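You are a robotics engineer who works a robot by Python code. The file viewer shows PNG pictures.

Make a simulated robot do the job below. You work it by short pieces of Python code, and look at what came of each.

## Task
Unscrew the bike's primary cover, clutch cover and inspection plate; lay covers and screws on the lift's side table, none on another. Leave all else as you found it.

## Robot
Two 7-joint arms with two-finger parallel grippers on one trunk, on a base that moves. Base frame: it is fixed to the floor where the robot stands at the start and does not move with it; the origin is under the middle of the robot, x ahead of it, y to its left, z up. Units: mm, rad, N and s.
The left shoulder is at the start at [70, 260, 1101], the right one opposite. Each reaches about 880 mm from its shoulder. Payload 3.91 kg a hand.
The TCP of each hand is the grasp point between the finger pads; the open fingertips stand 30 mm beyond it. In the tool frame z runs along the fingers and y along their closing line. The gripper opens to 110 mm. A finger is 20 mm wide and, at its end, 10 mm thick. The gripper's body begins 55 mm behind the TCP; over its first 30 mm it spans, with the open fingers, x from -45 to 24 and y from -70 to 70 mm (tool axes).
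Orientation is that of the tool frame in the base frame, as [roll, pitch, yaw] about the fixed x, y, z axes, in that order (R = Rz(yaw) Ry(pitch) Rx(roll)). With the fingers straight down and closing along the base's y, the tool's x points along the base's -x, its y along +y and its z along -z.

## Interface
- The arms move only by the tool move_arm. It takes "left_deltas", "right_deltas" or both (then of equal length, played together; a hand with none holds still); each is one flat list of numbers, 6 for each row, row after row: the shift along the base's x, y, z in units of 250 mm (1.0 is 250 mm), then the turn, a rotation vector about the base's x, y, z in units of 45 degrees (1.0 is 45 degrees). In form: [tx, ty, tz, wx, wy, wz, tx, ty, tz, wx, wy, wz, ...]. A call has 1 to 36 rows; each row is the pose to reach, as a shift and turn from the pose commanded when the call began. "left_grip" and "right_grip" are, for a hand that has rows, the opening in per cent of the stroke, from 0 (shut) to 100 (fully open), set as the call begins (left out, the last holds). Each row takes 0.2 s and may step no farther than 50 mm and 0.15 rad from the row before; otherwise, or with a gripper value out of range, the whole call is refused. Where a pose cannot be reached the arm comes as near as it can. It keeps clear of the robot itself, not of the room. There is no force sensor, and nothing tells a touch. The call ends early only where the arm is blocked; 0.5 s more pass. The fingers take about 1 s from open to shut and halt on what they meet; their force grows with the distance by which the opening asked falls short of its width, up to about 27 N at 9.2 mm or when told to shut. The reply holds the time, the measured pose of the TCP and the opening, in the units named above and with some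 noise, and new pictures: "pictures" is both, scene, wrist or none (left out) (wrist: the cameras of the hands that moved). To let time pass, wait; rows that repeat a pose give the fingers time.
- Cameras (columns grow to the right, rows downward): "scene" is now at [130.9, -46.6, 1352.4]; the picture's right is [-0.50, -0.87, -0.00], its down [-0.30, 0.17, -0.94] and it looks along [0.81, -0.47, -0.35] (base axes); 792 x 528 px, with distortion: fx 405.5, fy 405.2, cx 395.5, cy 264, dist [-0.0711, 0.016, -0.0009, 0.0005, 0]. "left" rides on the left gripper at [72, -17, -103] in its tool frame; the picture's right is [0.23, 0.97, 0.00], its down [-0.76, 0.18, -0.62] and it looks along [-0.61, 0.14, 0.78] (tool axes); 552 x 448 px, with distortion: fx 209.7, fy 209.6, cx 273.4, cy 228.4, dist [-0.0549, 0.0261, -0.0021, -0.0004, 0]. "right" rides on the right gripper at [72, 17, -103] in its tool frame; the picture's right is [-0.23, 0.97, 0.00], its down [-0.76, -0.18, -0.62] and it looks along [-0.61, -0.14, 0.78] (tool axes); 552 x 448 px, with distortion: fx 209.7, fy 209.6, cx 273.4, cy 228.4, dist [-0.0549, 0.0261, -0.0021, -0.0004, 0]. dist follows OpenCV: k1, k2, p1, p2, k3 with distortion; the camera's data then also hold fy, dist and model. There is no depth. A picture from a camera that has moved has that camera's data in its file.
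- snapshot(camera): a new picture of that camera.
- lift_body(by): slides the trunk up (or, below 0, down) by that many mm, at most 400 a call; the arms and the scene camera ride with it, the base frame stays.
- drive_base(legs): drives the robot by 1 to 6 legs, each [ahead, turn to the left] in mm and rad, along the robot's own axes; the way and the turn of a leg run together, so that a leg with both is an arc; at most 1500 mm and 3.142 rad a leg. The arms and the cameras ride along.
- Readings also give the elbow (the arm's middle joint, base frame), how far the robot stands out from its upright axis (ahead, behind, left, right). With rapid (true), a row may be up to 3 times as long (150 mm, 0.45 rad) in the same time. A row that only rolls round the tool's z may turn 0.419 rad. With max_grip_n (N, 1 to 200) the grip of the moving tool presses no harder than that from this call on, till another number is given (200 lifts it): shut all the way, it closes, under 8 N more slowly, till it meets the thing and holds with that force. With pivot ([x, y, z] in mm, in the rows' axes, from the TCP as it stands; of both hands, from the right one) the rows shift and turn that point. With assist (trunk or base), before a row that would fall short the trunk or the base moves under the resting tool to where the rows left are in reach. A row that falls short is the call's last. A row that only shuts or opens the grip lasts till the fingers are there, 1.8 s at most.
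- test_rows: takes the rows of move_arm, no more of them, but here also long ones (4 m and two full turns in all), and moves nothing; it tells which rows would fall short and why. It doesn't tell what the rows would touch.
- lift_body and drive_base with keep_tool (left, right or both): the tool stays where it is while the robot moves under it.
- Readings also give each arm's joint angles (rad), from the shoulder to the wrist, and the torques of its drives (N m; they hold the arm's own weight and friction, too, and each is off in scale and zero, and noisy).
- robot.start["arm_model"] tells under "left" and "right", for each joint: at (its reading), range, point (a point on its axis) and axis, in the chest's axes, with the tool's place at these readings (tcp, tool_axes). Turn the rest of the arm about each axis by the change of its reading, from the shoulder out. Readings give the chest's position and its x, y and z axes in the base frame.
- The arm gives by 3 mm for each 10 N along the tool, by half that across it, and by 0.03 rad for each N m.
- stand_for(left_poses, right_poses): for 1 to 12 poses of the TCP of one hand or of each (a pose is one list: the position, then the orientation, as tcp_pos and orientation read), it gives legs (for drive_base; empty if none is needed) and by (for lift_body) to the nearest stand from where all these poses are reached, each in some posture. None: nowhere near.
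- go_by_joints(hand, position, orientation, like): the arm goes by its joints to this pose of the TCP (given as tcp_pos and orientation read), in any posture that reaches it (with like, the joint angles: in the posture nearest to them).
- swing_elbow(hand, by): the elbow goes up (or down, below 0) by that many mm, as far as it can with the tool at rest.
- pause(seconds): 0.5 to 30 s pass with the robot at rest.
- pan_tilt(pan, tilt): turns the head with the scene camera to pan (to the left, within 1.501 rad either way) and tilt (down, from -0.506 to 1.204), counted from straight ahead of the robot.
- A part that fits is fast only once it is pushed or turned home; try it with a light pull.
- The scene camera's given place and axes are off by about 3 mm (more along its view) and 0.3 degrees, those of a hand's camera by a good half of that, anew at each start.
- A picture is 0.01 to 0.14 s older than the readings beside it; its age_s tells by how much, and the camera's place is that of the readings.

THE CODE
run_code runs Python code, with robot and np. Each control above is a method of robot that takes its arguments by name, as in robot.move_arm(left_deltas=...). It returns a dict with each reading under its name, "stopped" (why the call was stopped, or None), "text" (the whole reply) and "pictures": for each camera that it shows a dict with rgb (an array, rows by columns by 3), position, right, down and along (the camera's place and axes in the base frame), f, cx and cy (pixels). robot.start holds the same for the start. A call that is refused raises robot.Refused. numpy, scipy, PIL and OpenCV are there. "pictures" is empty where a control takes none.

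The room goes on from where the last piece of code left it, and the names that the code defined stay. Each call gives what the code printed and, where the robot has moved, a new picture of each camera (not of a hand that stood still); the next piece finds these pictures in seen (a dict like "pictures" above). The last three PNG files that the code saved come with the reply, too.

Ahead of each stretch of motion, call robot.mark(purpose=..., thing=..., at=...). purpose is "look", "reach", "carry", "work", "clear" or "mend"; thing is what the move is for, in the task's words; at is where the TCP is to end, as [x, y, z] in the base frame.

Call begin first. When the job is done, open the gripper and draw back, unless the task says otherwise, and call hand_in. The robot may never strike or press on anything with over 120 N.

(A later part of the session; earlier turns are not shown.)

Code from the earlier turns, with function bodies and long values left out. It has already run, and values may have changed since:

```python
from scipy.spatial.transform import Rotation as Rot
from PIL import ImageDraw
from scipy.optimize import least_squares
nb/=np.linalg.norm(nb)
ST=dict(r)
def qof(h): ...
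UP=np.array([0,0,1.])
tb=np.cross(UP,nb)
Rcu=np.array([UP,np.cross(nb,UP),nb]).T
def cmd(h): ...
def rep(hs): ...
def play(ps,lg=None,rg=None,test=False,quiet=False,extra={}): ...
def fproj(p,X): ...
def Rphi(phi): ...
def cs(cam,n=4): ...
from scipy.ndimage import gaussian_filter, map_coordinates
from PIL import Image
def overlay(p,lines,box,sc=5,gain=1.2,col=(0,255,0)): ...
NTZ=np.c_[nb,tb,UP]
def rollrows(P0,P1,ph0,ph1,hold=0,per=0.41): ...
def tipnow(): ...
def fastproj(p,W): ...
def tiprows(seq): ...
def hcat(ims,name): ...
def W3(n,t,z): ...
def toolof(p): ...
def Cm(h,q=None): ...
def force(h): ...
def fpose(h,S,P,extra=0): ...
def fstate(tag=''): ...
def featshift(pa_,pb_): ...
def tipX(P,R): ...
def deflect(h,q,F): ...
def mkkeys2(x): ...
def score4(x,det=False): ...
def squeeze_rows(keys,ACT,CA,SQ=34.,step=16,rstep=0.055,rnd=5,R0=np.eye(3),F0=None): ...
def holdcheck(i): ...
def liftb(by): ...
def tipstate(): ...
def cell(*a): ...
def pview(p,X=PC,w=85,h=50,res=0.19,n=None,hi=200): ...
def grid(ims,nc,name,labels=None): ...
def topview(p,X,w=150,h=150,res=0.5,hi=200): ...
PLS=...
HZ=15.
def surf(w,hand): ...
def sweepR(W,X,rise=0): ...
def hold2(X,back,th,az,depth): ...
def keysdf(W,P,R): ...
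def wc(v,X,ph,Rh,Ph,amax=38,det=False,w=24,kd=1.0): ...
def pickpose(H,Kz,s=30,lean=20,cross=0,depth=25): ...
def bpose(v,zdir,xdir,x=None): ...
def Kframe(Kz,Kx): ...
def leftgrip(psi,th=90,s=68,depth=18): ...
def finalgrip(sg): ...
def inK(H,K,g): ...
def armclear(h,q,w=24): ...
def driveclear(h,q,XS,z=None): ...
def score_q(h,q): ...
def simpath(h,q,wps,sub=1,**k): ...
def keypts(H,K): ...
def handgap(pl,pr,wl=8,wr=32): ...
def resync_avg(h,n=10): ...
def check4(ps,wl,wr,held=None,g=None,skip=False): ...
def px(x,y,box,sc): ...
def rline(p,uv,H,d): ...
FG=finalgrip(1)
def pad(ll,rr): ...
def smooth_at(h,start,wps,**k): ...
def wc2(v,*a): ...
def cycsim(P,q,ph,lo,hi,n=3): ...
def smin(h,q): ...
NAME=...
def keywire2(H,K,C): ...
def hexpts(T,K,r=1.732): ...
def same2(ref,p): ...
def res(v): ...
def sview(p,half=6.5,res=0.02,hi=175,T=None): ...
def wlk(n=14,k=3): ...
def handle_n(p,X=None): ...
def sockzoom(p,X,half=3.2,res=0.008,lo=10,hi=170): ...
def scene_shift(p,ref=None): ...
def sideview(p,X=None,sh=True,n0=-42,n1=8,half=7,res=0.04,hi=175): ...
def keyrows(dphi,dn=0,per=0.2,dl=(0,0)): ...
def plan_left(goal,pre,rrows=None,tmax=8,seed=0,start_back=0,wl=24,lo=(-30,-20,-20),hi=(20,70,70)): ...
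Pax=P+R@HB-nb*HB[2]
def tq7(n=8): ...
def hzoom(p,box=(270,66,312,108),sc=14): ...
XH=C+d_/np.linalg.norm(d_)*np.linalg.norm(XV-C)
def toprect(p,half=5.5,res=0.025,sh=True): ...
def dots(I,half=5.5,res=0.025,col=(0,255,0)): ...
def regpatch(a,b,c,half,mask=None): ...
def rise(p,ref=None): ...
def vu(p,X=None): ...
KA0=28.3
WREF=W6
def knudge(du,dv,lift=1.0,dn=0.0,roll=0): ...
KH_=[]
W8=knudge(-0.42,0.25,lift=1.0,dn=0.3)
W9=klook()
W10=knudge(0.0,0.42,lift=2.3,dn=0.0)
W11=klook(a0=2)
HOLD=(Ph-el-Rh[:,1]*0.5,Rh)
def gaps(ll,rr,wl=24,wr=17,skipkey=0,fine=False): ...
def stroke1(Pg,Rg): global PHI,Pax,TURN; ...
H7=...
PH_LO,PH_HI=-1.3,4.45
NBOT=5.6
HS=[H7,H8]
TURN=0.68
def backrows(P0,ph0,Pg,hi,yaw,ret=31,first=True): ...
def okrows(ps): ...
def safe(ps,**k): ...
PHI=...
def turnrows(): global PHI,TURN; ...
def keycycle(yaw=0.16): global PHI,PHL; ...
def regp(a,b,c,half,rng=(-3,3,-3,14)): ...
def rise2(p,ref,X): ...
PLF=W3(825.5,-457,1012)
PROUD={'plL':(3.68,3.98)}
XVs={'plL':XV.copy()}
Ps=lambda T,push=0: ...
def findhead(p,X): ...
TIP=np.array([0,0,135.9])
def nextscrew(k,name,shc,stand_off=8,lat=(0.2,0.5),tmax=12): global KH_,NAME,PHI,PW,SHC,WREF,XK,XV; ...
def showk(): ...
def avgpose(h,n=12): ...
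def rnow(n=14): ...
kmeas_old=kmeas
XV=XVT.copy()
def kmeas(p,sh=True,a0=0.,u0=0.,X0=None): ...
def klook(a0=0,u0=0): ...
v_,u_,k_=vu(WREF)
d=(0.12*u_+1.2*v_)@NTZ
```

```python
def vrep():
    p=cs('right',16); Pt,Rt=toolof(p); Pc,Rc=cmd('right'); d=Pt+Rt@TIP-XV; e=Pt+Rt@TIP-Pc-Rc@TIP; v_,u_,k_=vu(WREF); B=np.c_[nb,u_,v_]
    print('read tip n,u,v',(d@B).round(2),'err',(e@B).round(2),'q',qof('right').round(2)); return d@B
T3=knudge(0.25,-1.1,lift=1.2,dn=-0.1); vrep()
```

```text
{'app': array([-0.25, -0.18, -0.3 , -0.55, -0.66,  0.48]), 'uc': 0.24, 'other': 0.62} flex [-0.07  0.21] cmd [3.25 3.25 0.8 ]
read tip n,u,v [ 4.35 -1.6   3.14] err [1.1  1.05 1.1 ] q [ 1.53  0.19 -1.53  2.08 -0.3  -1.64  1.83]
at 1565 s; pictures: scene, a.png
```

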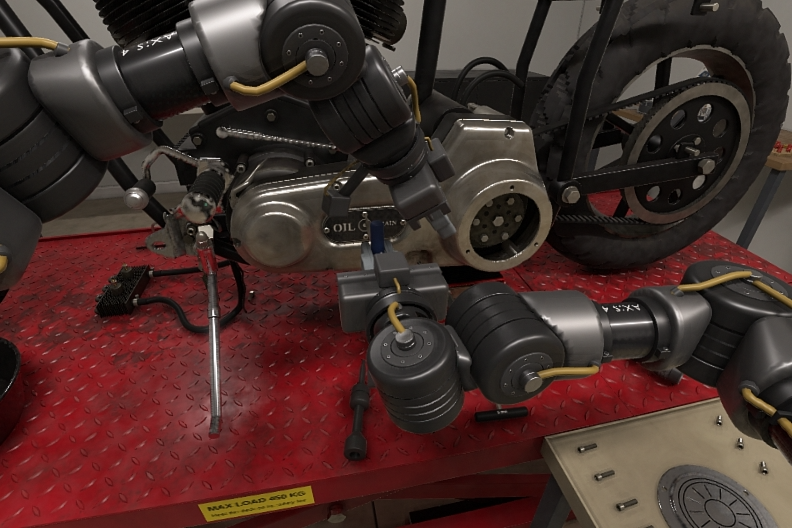

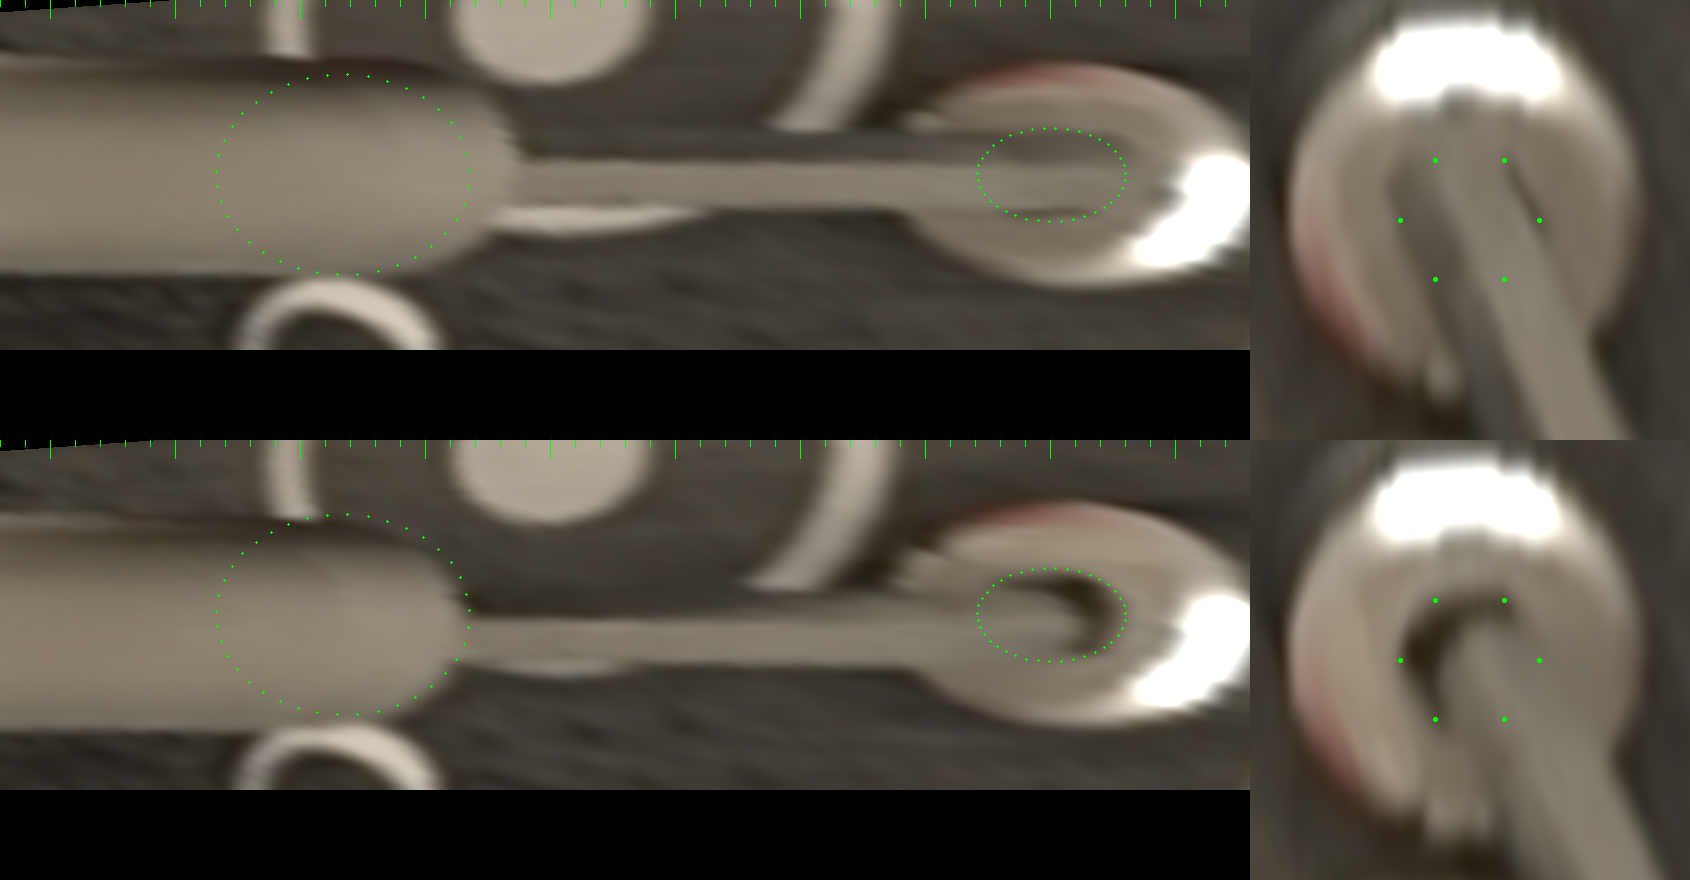

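```python
T4=knudge(-0.35,0.3,lift=1.2,dn=0.6)
```

```text
{'app': array([0.99, 1.  , 0.9 , 0.91, 1.08, 1.26]), 'uc': -0.08, 'other': 0.1} flex [-0.01  0.18] cmd [3.85 3.69 0.93]
at 1566 s; pictures: scene, right, a.png
```

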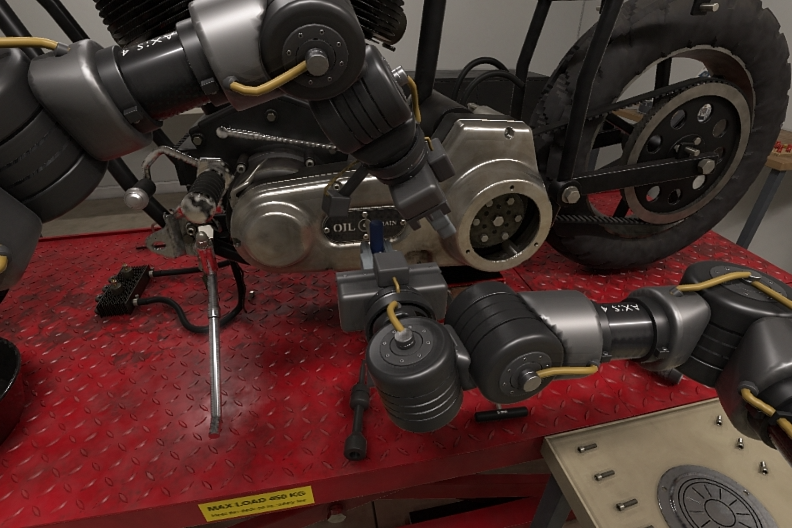

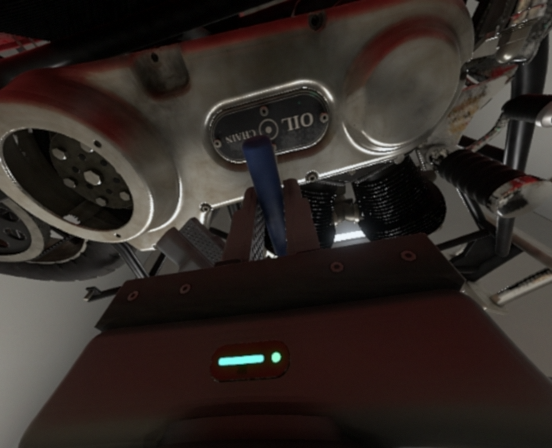

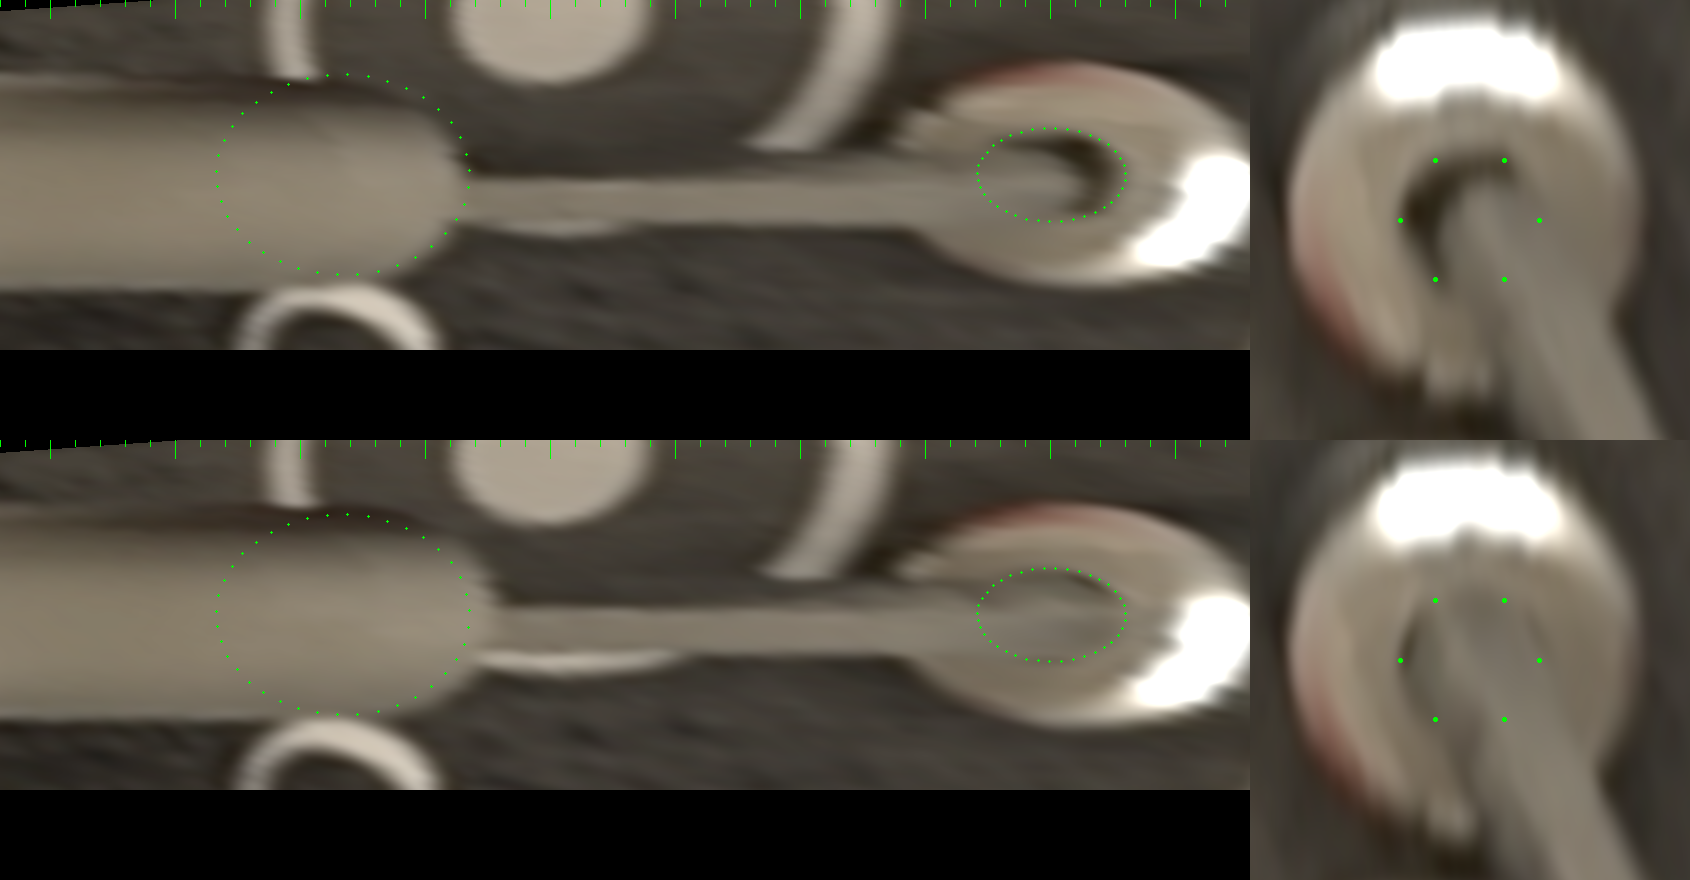

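```python
tiprows([([0.8,0,0],0),([1.6,0,0],0)]); T5=klook(a0=1)
```

```text
{'app': array([6.73, 2.42, 2.92, 2.75, 2.66, 5.74]), 'uc': -0.34, 'other': -0.18} flex [0.01 0.16] cmd [5.45 3.69 0.93]
at 1567 s; pictures: scene, right, a.png
```

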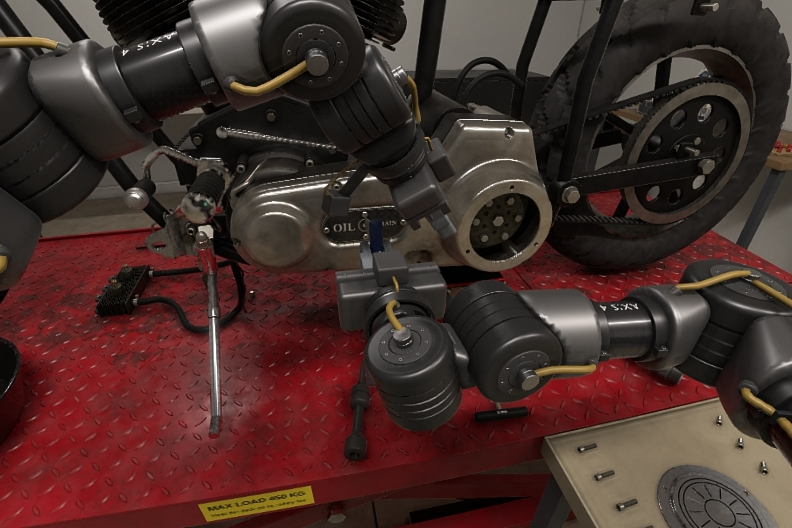

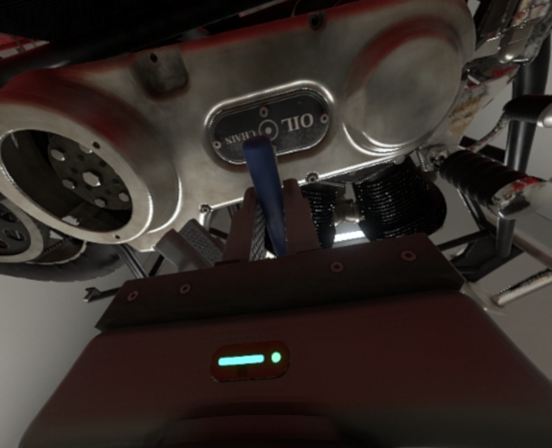

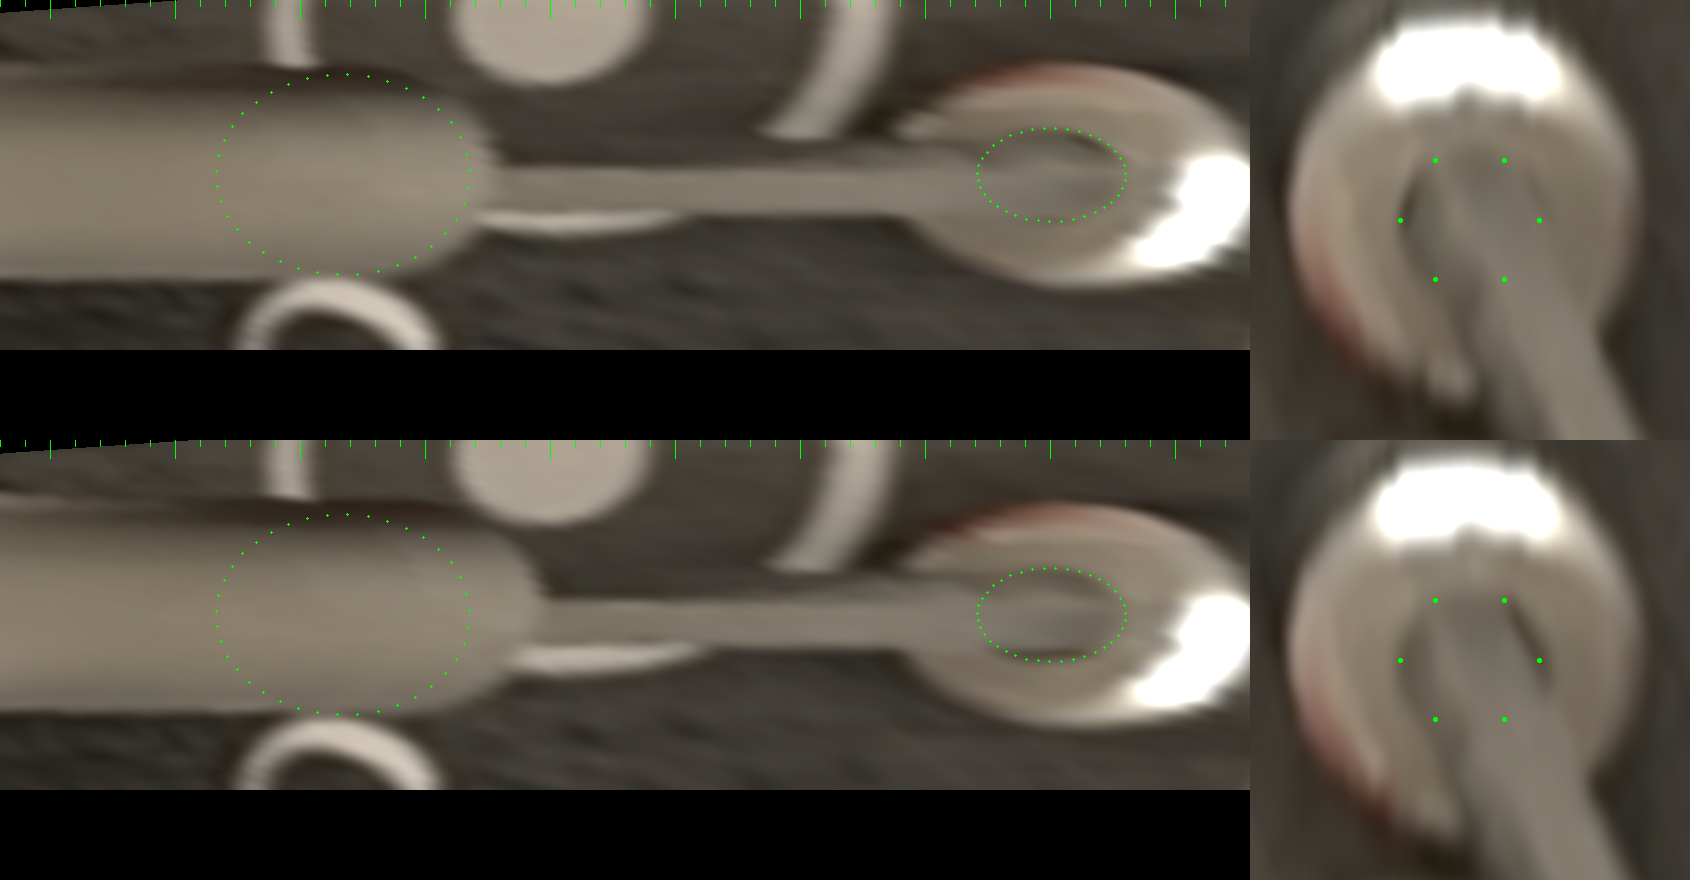

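```python
V=cs('right',20); 
pts=[PLS['plB'],PLS['plR'],XVs['plL']-nb*4,XV]
print({k:((XVs[k]-PLS[k])@NTZ).round(2) for k in XVs}, 'Pax L',((Pax-XVs['plL'])@NTZ).round(2))
def rect(p,C,hw=(75,32),res=0.1,n=822):
    A,B=np.meshgrid(-np.arange(-hw[0],hw[0],res),-np.arange(-hw[1],hw[1],res)); W=C+A[...,None]*tb+B[...,None]*UP; uv=fastproj(p,W); im=np.asarray(p['rgb'],np.float32)
    a=np.stack([map_coordinates(im[...,c],[uv[...,1],uv[...,0]],order=3) for c in range(3)],-1); I=Image.fromarray((np.clip(a/175,0,1)**0.75*255).astype(np.uint8)); d=ImageDraw.Draw(I)
    for X in PLS.values():
        e=(X-C)@NTZ; x,y=(hw[0]-e[1])/res,(hw[1]-e[2])/res; d.ellipse([x-4.5/res,y-4.5/res,x+4.5/res,y+4.5/res],outline=(0,255,0))
    return I
C0=np.mean(list(PLS.values()),0); rect(V,C0).save('a.png'); print(list(PLS))
sideview(T5,n0=-62,n1=8,res=0.04).save('b.png')
```

```text
{'plL': array([0.  , 0.35, 0.58]), 'plT': array([ 0.  , -0.2 , -0.35])} Pax L [-127.6     0.23   -0.07]
['plL', 'plR', 'plT', 'plB']
at 1567 s; pictures: a.png, b.png
```

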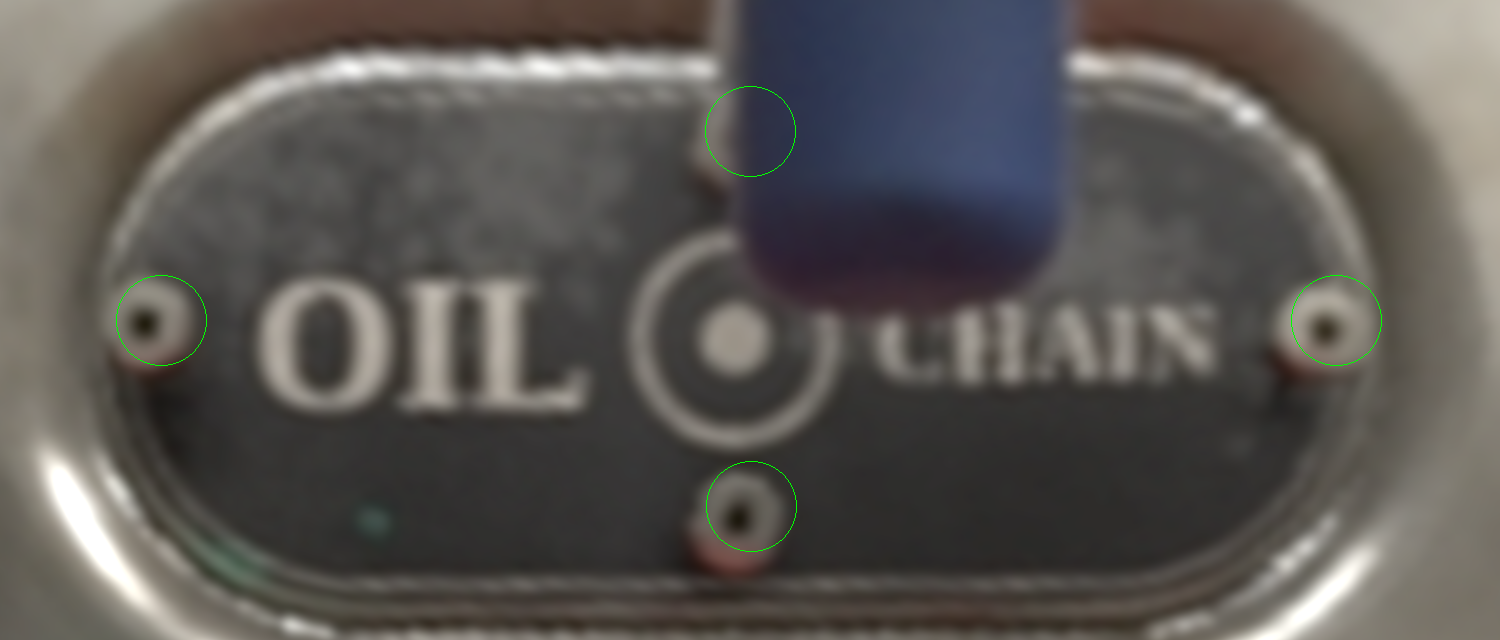

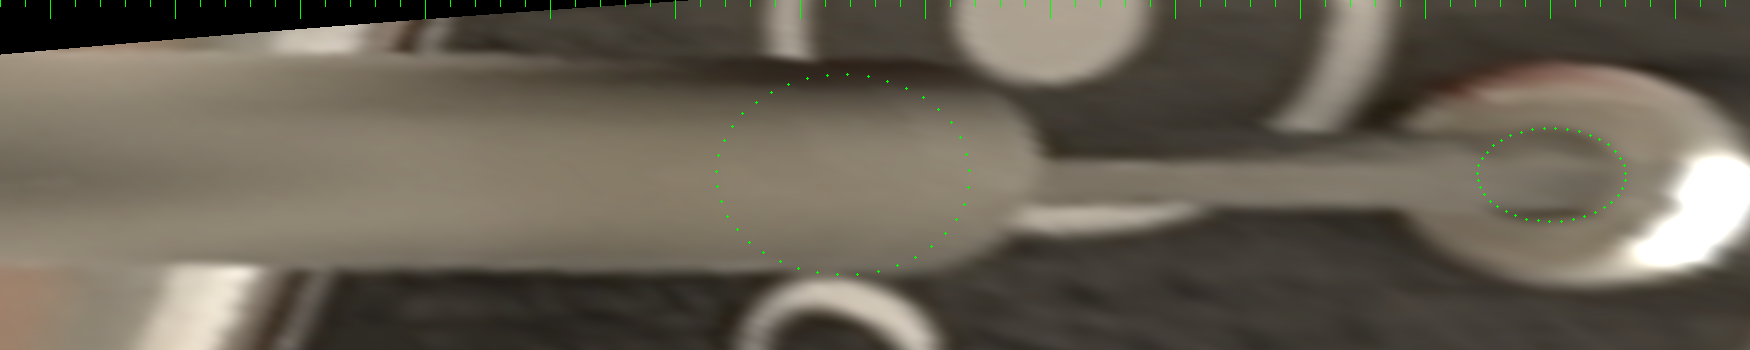

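```python
HOLD_L=HOLD; XH_L=XH.copy(); PaxL=Pax.copy(); print(((XH_L-XVs['plL'])@NTZ).round(2))
def stroke1(Pg,Rg,lat,nbot):
    global PHI,TURN,Pax,NBOT
    P,R=cmd('right'); ph0=PHI; Pin=P+nb*((XV-P)@nb+nbot-135.9+1.6); Pax=XV+tb*lat[0]+UP*lat[1]+nb*(nbot-135.9+1.8)
    r0=[(Pin,R),((Pin+Pax)/2,Rphi(PHI-0.08)),(Pax,Rphi(PHI-0.2))]+rollrows(Pax,Pax-nb*0.5,PHI-0.2,PH_LO); ll,_=plan_left((Pg,Rg),24,tmax=6)
    g0=gaps(*pad(ll,[cmd('right')]),fine=True)[:,0].min()
    for d in range(0,len(ll)+1):
        l2,r2=pad(ll,r0[:1]*d+r0); g=gaps(l2,r2,fine=True).min(0)
        if g[0]>min(12,g0-1) and g[1]>4.5: break
    print(d,g0,g,len(l2)); ps={'left':l2,'right':r2}; m,g_=check4(ps,24,17,'right',FG)
    if g_[0]<8 or g_[2]<3 or m[1]<5 or m[3]<10 or not okrows(ps): print('NOT MOVED'); return False
    robot.mark(purpose='work',thing='unscrew '+NAME,at=[float(v) for v in Pax])
    if not safe(ps): return False
    TURN=(ph0-PH_LO-0.15)/(2*np.pi); PHI=PH_LO; NBOT=nbot-0.6; rep(['left','right']); return True
HOLD=(HOLD_L[0]+XV-XVs['plL'],HOLD_L[1]); XH=XH_L+XV-XVs['plL']
if stroke1(*HOLD,(2.2,-0.2),6.1):
    HREF=cs('left',20); print(ST['right_joint torques']); print(fastproj(HREF,np.array([XH,W3(825.5,-494,1012)])))
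    hcat([hzoom(HREF),overlay(HREF,[],(225,40,345,270),3,gain=1.8)],'a.png')
```

```text
[-0.07  1.44 -1.06]
gaps [16. 11. 12.  1.] rows 13
13 11.973664334440176 [10.001  6.034 11.543 -1.3  ] 27
rows 27 {'arms': 3.0, 'envL': 10.0, 'envR': 95.0, 'forearms': 71.0, 'furn': 136.0, 'mgL': 0.25, 'mgR': 0.06} qL [ 2.11  0.38 -1.73  1.62 -1.06  0.15  0.15] qR [ 1.2  -0.   -0.95  2.02 -1.41 -1.72 -2.17]
   hand-hand, arm-arm, key-hand, key-env [ 10.  33.   6. -13.] at [ 0 19 12 15]
left t 1573.0 pos [ 794.8 -409.9 1045.9] err [1.1 0.1 0.1] rot err [-0.002 -0.003 -0.001] w 24.6 q [ 2.1   0.38 -1.72  1.62 -1.07  0.14  0.14]
right t 1573.0 pos [ 736.6 -424.7 1029.8] err [-1.3 -2.6 -0.7] rot err [-0.01   0.003  0.006] w 16.1 q [ 1.27  0.07 -1.07  2.04 -1.19 -1.68 -2.24]
[23.59, -1.37, 7.93, 1.27, 1.19, -1.12, 0.07]
[[291.448  93.082]
 [277.572  91.182]]
at 1573 s; pictures: scene, right, left, a.png
```

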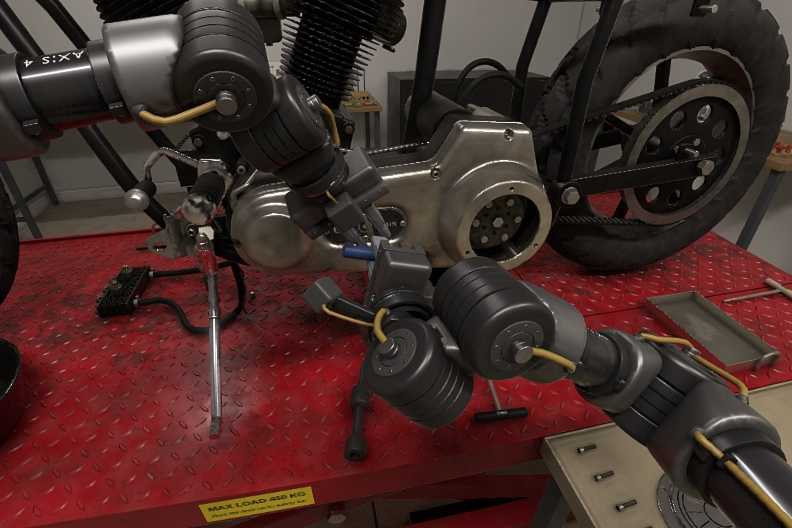

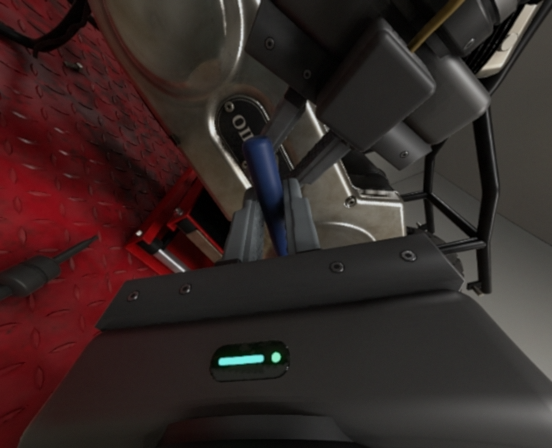

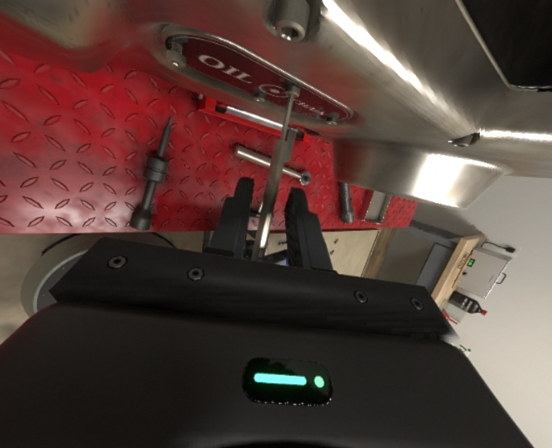

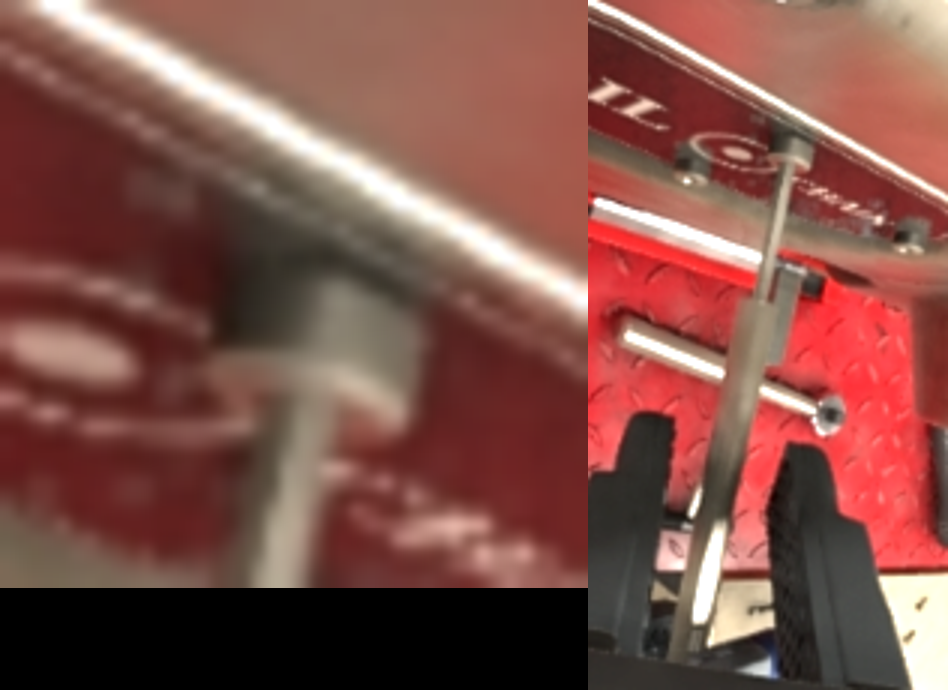

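```python
hcat([overlay(H7,[],(225,130,325,270),5,gain=1.8),overlay(HREF,[],(225,130,325,270),5,gain=1.8)],'a.png'); rnow()
def shaft_y(p,rows=(150,160,170,180)):
    im=np.asarray(p['rgb'],np.float32); o=[]
    for r in rows: 
        pr=im[r-1:r+2,255:300].mean(0); red=pr[:,0]-pr[:,1]; i=np.where(red<35)[0]; o.append((255+i.min(),255+i.max()) if len(i) else None)
    return o
print(shaft_y(H7),shaft_y(HREF))
```

```text
arm err tcp [-1.68 -0.09  0.05] tip [-1.68  0.19 -0.19] rot [-0.007  0.002  0.002] tip vs screw [ 5.72  2.39 -0.39]
[(np.int64(274), np.int64(286)), (np.int64(266), np.int64(289)), (np.int64(271), np.int64(299)), (np.int64(269), np.int64(298))] [(np.int64(274), np.int64(291)), (np.int64(255), np.int64(288)), (np.int64(271), np.int64(297)), (np.int64(268), np.int64(278))]
at 1573 s; pictures: a.png
```

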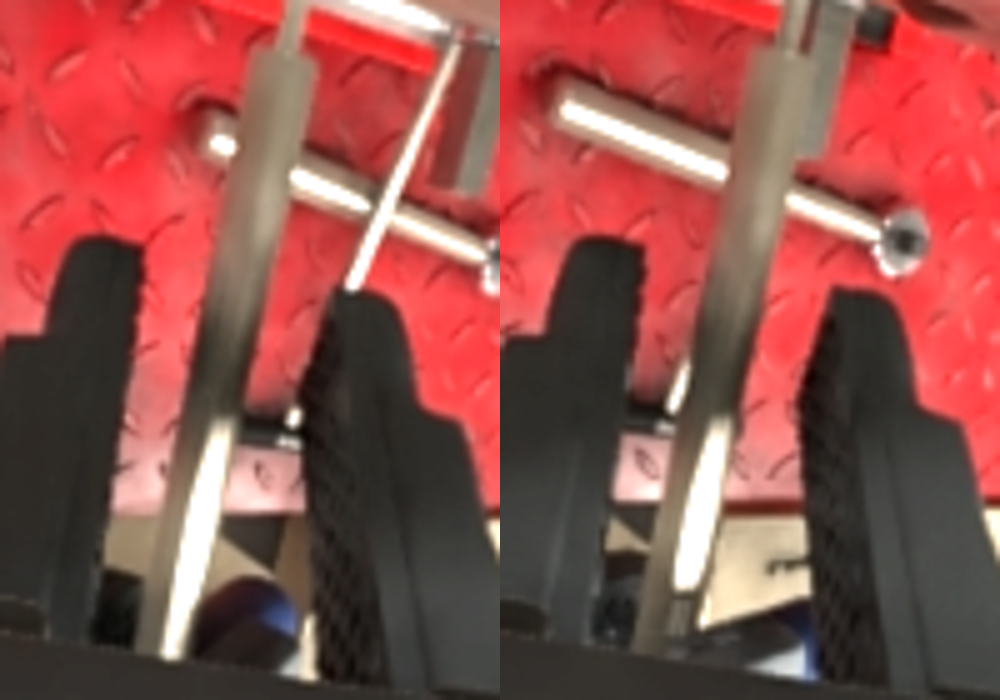

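```python
def threeturns(k,plf,n=3):
    global PLF,HS
    PLF=W3(825.5,*plf); robot.mark(purpose='work',thing='unscrew '+NAME,at=[float(v) for v in Ps(TURN+n)])
    r=play({'left':[cmd('left')]*3},lg=0,extra={'max_grip_n':4},quiet=True); print('left w',ST['left_gripper_width']); HS=[same2(HREF,cs('left',15))]; print(rise2(HS[-1],HREF,XH))
    if not 7<ST['left_gripper_width']<10: return False
    for i in range(n):
        if not keycycle(): return False
        HS.append(same2(HREF,cs('left',15))); a=rise2(HS[-1],HREF,XH); print('rise',a,'expected',round(1.058*(i+1),2))
        if abs(a[0]-1.058*(i+1))>0.7: return False
    PROUD[k]=(round(TURN,2),a[0]); return True
print(threeturns('plT',(-466,1012)))
hcat([hzoom(p,sc=11) for p in HS],'a.png')
```

```text
left w 7.9
(0.1, np.float64(1.0), np.float64(0.99))
turns 1.68 err [-1.  -0.5 -0.6] w 15.9 8.5 q [ 1.31  0.1  -1.15  2.05 -1.05 -1.67 -2.28]
rise (1.18, np.float64(1.0), np.float64(0.99)) expected 1.06
turns 2.68 err [-0.3 -0.2 -0.3] w 16.1 8.5 q [ 1.32  0.11 -1.17  2.06 -1.   -1.67 -2.31]
rise (2.29, np.float64(1.0), np.float64(0.99)) expected 2.12
turns 3.68 err [ 0.3 -2.6 -1.1] w 15.9 8.1 q [ 1.34  0.13 -1.2   2.07 -0.94 -1.67 -2.34]
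rise (3.24, np.float64(1.0), np.float64(0.97)) expected 3.17
True
at 1606 s; pictures: scene, right, left, a.png
```

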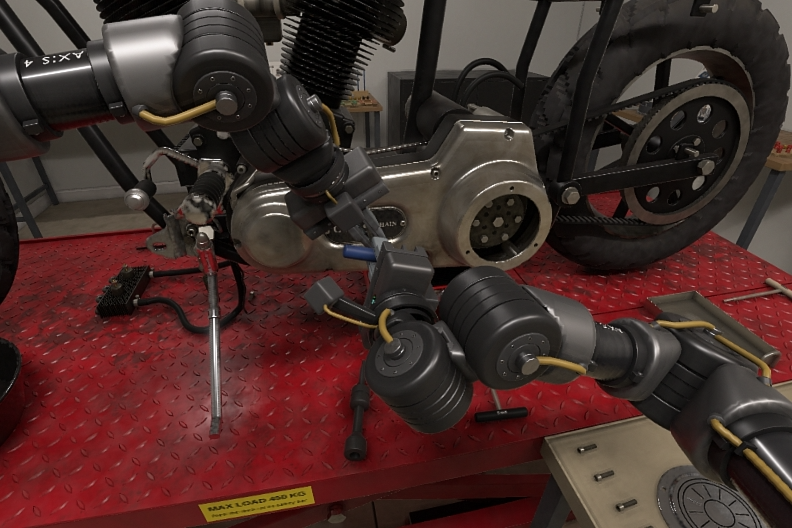

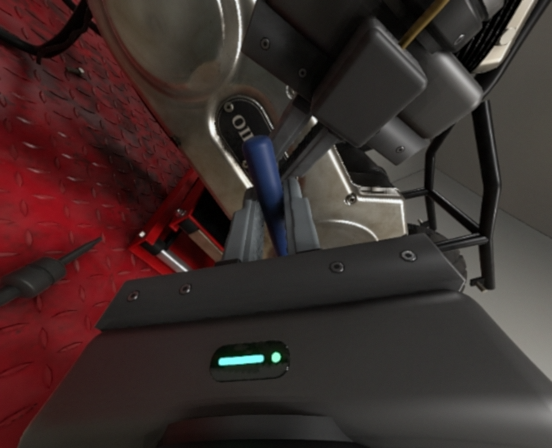

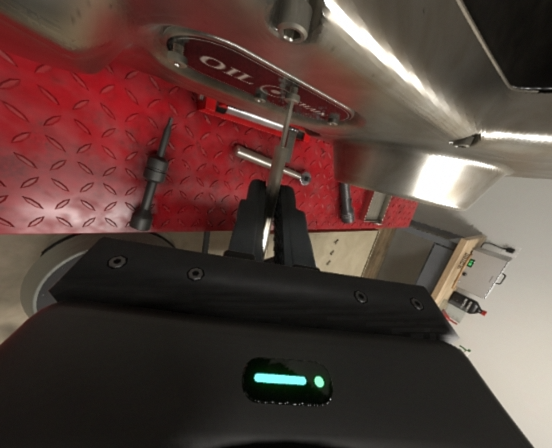

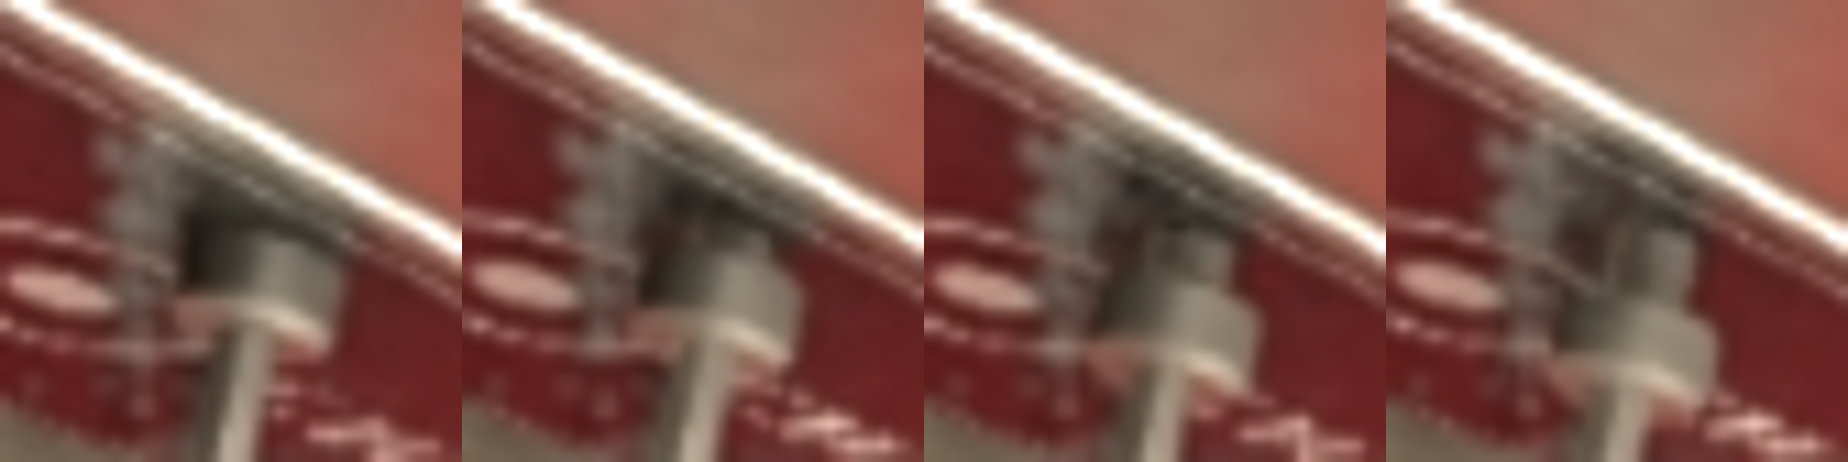

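```python
def showk(a0=-3):
    global KH_
    print(kmeas(WREF,sh=False,a0=a0),((tipnow()-XV)@NTZ).round(2)); I=Image.new('RGB',(1690,440)); I.paste(sideview(WREF,sh=False),(0,0)); I.paste(dots(Image.fromarray((np.clip(toprect(WREF,sh=False)/175,0,1)**0.75*255).astype(np.uint8))),(1250,0)); KH_=[I]; I.save('a.png')
LOG={'plT':dict(seat=(3.85,3.69,0.93),pax=(2.2,-0.2))}
if nextscrew('plB','inspection plate screw (bottom)',(-494,1012),stand_off=3,lat=(3.0,0.5)): showk(-4)
```

```text
rows 17 {'arms': 4.0, 'envL': 10.0, 'envR': 99.0, 'forearms': 71.0, 'furn': 168.0, 'mgL': 0.23, 'mgR': 0.3} qL [ 1.97  0.21 -1.52  1.54 -1.16 -0.03  1.61] qR [ 1.71  0.14 -1.91  2.08  0.02 -1.66  1.9 ]
   hand-hand, arm-arm, key-hand, key-env [10. 49.  7. -9.] at [16 16  1  0]
17
head at [1.1  0.28] match 0.98
left t 1610.2 pos [ 773.3 -498.6 1036.7] err [ 0.4  0.6 -0.8] rot err [ 0.006 -0.004  0.   ] w 24.3 q [ 1.97  0.21 -1.53  1.54 -1.15 -0.03  1.61]
right t 1610.2 pos [ 731.  -422.8  992.3] err [ 0.8 -0.9 -1.8] rot err [ 0.002  0.001 -0.002] w 15.8 q [ 1.71  0.14 -1.92  2.08  0.03 -1.66  1.89]
{'app': array([-4.93, -4.29, -4.24, -2.17, -1.27, -0.68]), 'uc': 1.28, 'other': 0.98} [-0.25  1.9   0.22]
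at 1610 s; pictures: scene, right, left, a.png
```

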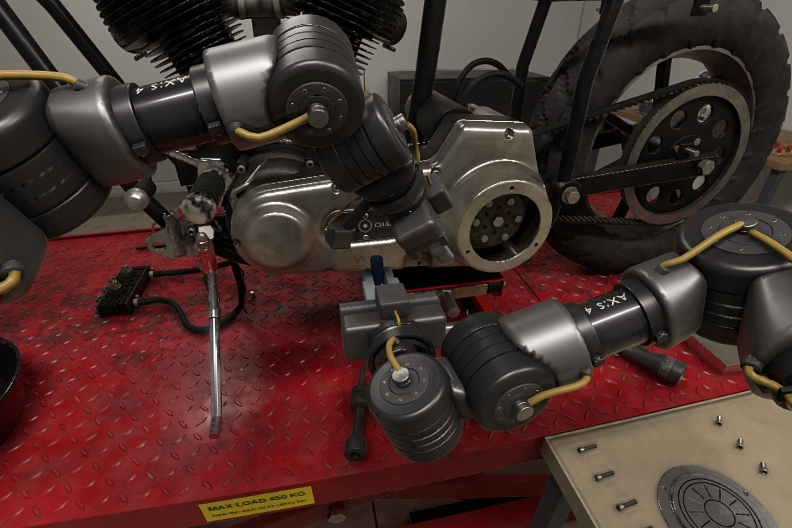

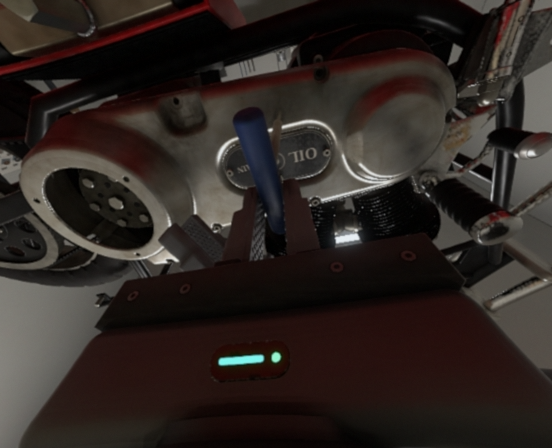

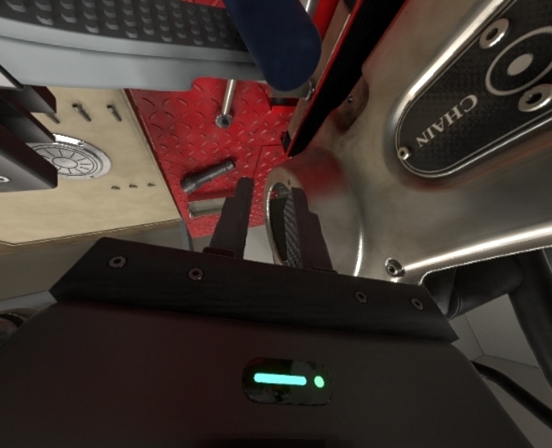

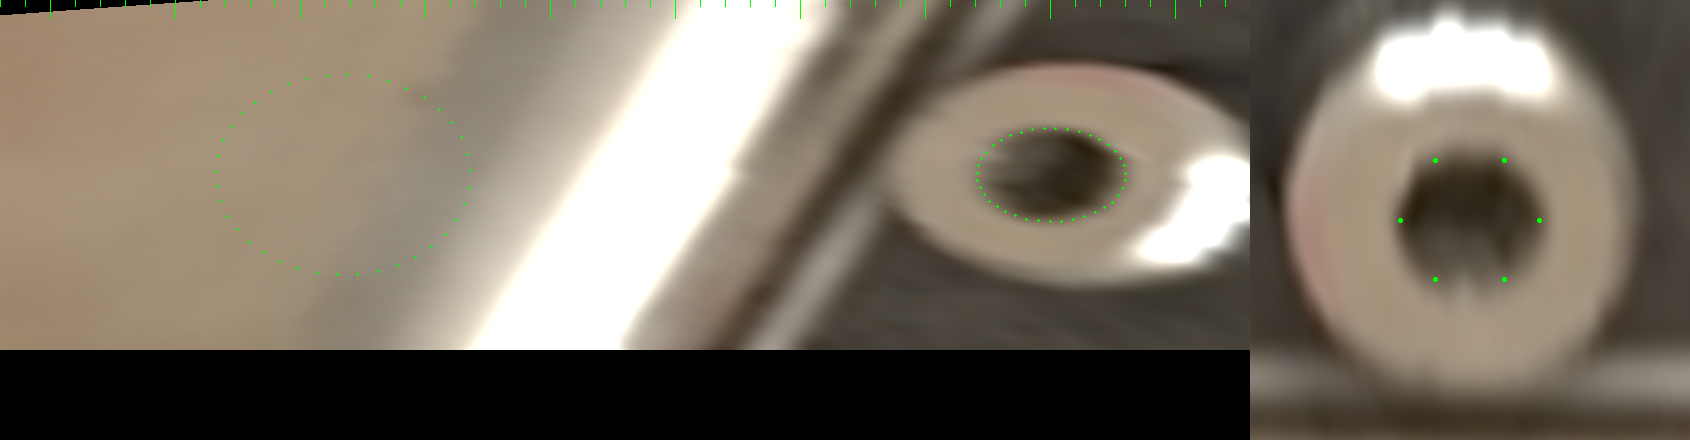

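```python
print(FG,HZ,Rcu)
VR=cs('right',20); VS=cs('scene',10)
hcat([overlay(VR,[],(215,90,335,270),5,gain=2.2),overlay(VS,[],(340,210,420,300),8,gain=1.8),overlay(WREF,[],(200,0,420,140),3,gain=1.8)],'a.png')
```

```text
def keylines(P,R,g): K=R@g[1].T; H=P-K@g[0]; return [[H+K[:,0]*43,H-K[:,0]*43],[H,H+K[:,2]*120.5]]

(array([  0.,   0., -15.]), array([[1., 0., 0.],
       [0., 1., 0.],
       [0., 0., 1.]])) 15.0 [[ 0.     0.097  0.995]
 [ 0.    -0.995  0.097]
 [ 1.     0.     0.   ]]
at 1610 s; pictures: a.png
```

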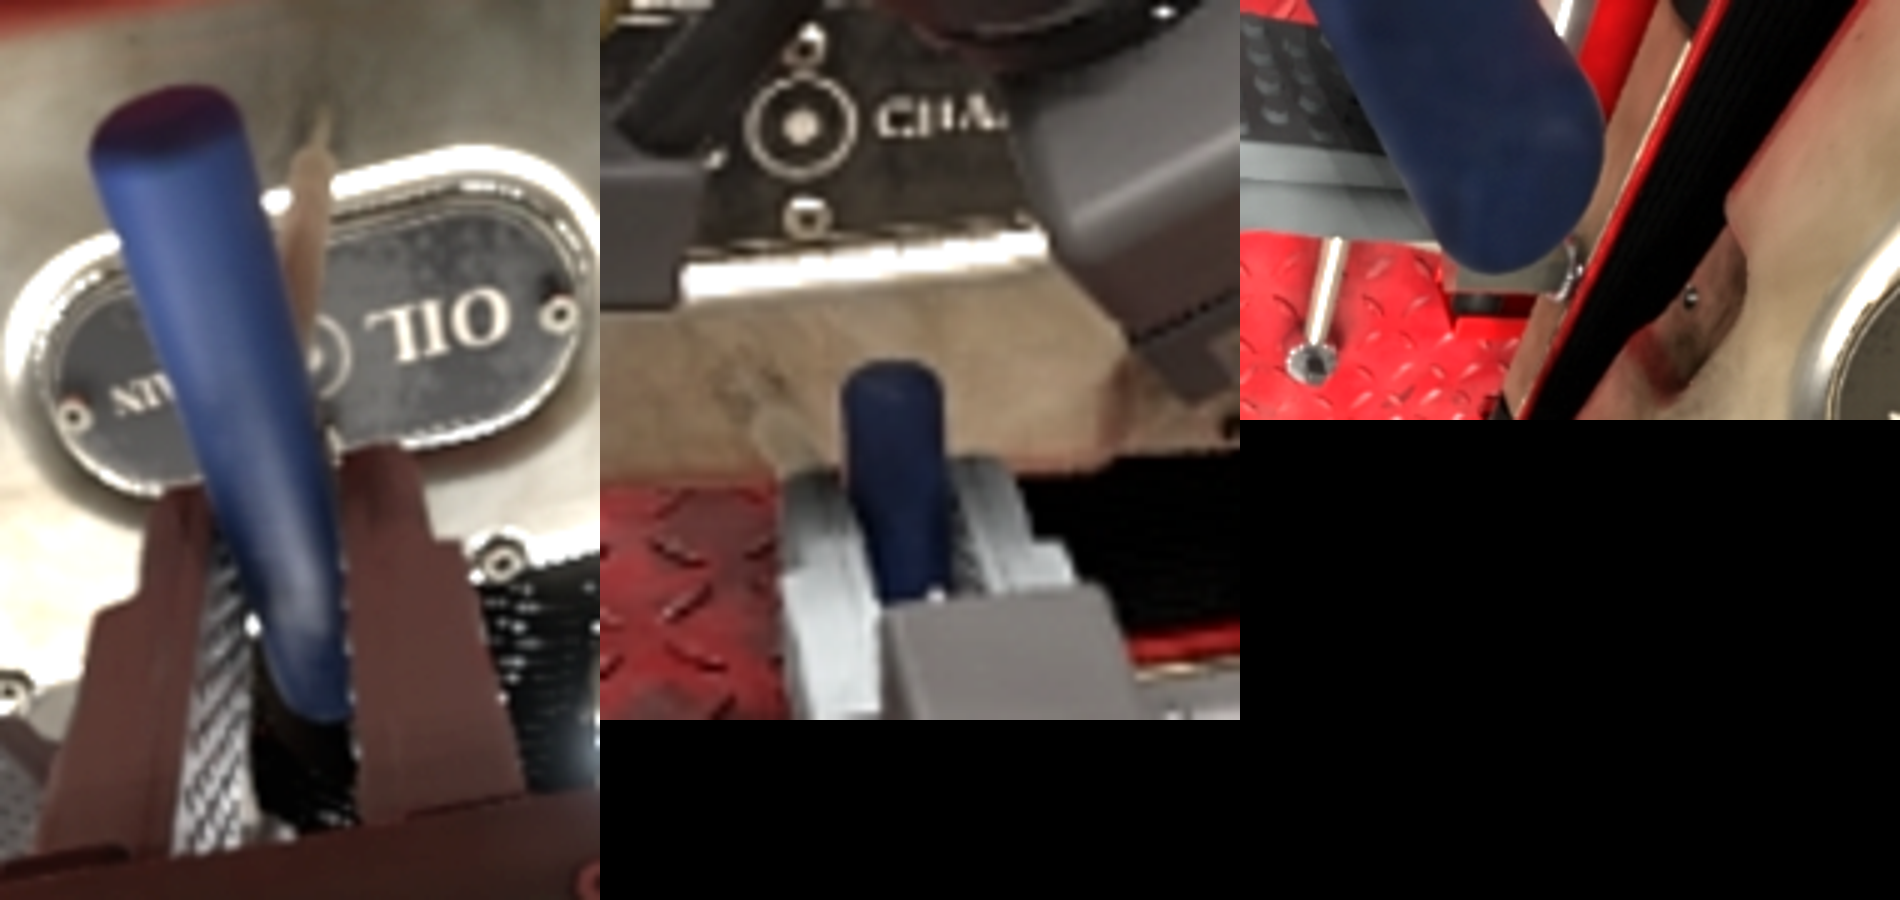

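```python
import cv2
from scipy.spatial import ConvexHull
def bluepts(p,box,up=4):
    im=cv2.resize(np.asarray(p['rgb'],np.float32)[box[1]:box[3],box[0]:box[2]],None,fx=up,fy=up,interpolation=cv2.INTER_CUBIC); b=(im[...,2]-im[...,0])/(im[...,2]+im[...,0]+8); m=(b>0.13).astype(np.uint8)
    cs_,_=cv2.findContours(m,cv2.RETR_EXTERNAL,cv2.CHAIN_APPROX_NONE); c=max(cs_,key=cv2.contourArea)[:,0].astype(float); return (c+0.5)/up-0.5+np.array(box[:2])
def show_pts(p,pts,box,sc,lines=[],gain=2):
    I=overlay(p,lines,box,sc,gain=gain); d=ImageDraw.Draw(I)
    for u in (pts+0.5-np.array(box[:2]))*sc: d.point(tuple(u),fill=(255,255,0))
    return I
BL0=bluepts(T5,(170,0,330,160)); BL1=bluepts(WREF,(200,0,340,110)); BR0=bluepts(V,(230,125,300,262)); BR1=bluepts(VR,(220,95,300,245))
hcat([show_pts(T5,BL0,(170,0,330,160),3),show_pts(WREF,BL1,(200,0,340,110),3),show_pts(V,BR0,(230,125,300,262),4),show_pts(VR,BR1,(220,95,300,245),4)],'a.png')
PT0=toolof(V); PT1=toolof(VR)
Pt,Rt=PT1
def fk_(x): K=Rt@Rot.from_rotvec([x[3],x[2],0]).as_matrix(); return Pt+Rt@np.array([x[0],0,x[1]]),K
r=least_squares(lambda x:np.r_[(fproj(VR,np.array([fk_(x)[0]+fk_(x)[1][:,2]*120]))[0]-[279.5,111.1])/0.7,x[0]/2,(x[1]-15.9)/2],[0,15.9,0.3,0]); print(r.x,np.degrees(r.x[2:]))
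```

```text
[-0.    15.9    0.307 -0.122] [17.605 -6.98 ]
at 1610 s; pictures: a.png
```

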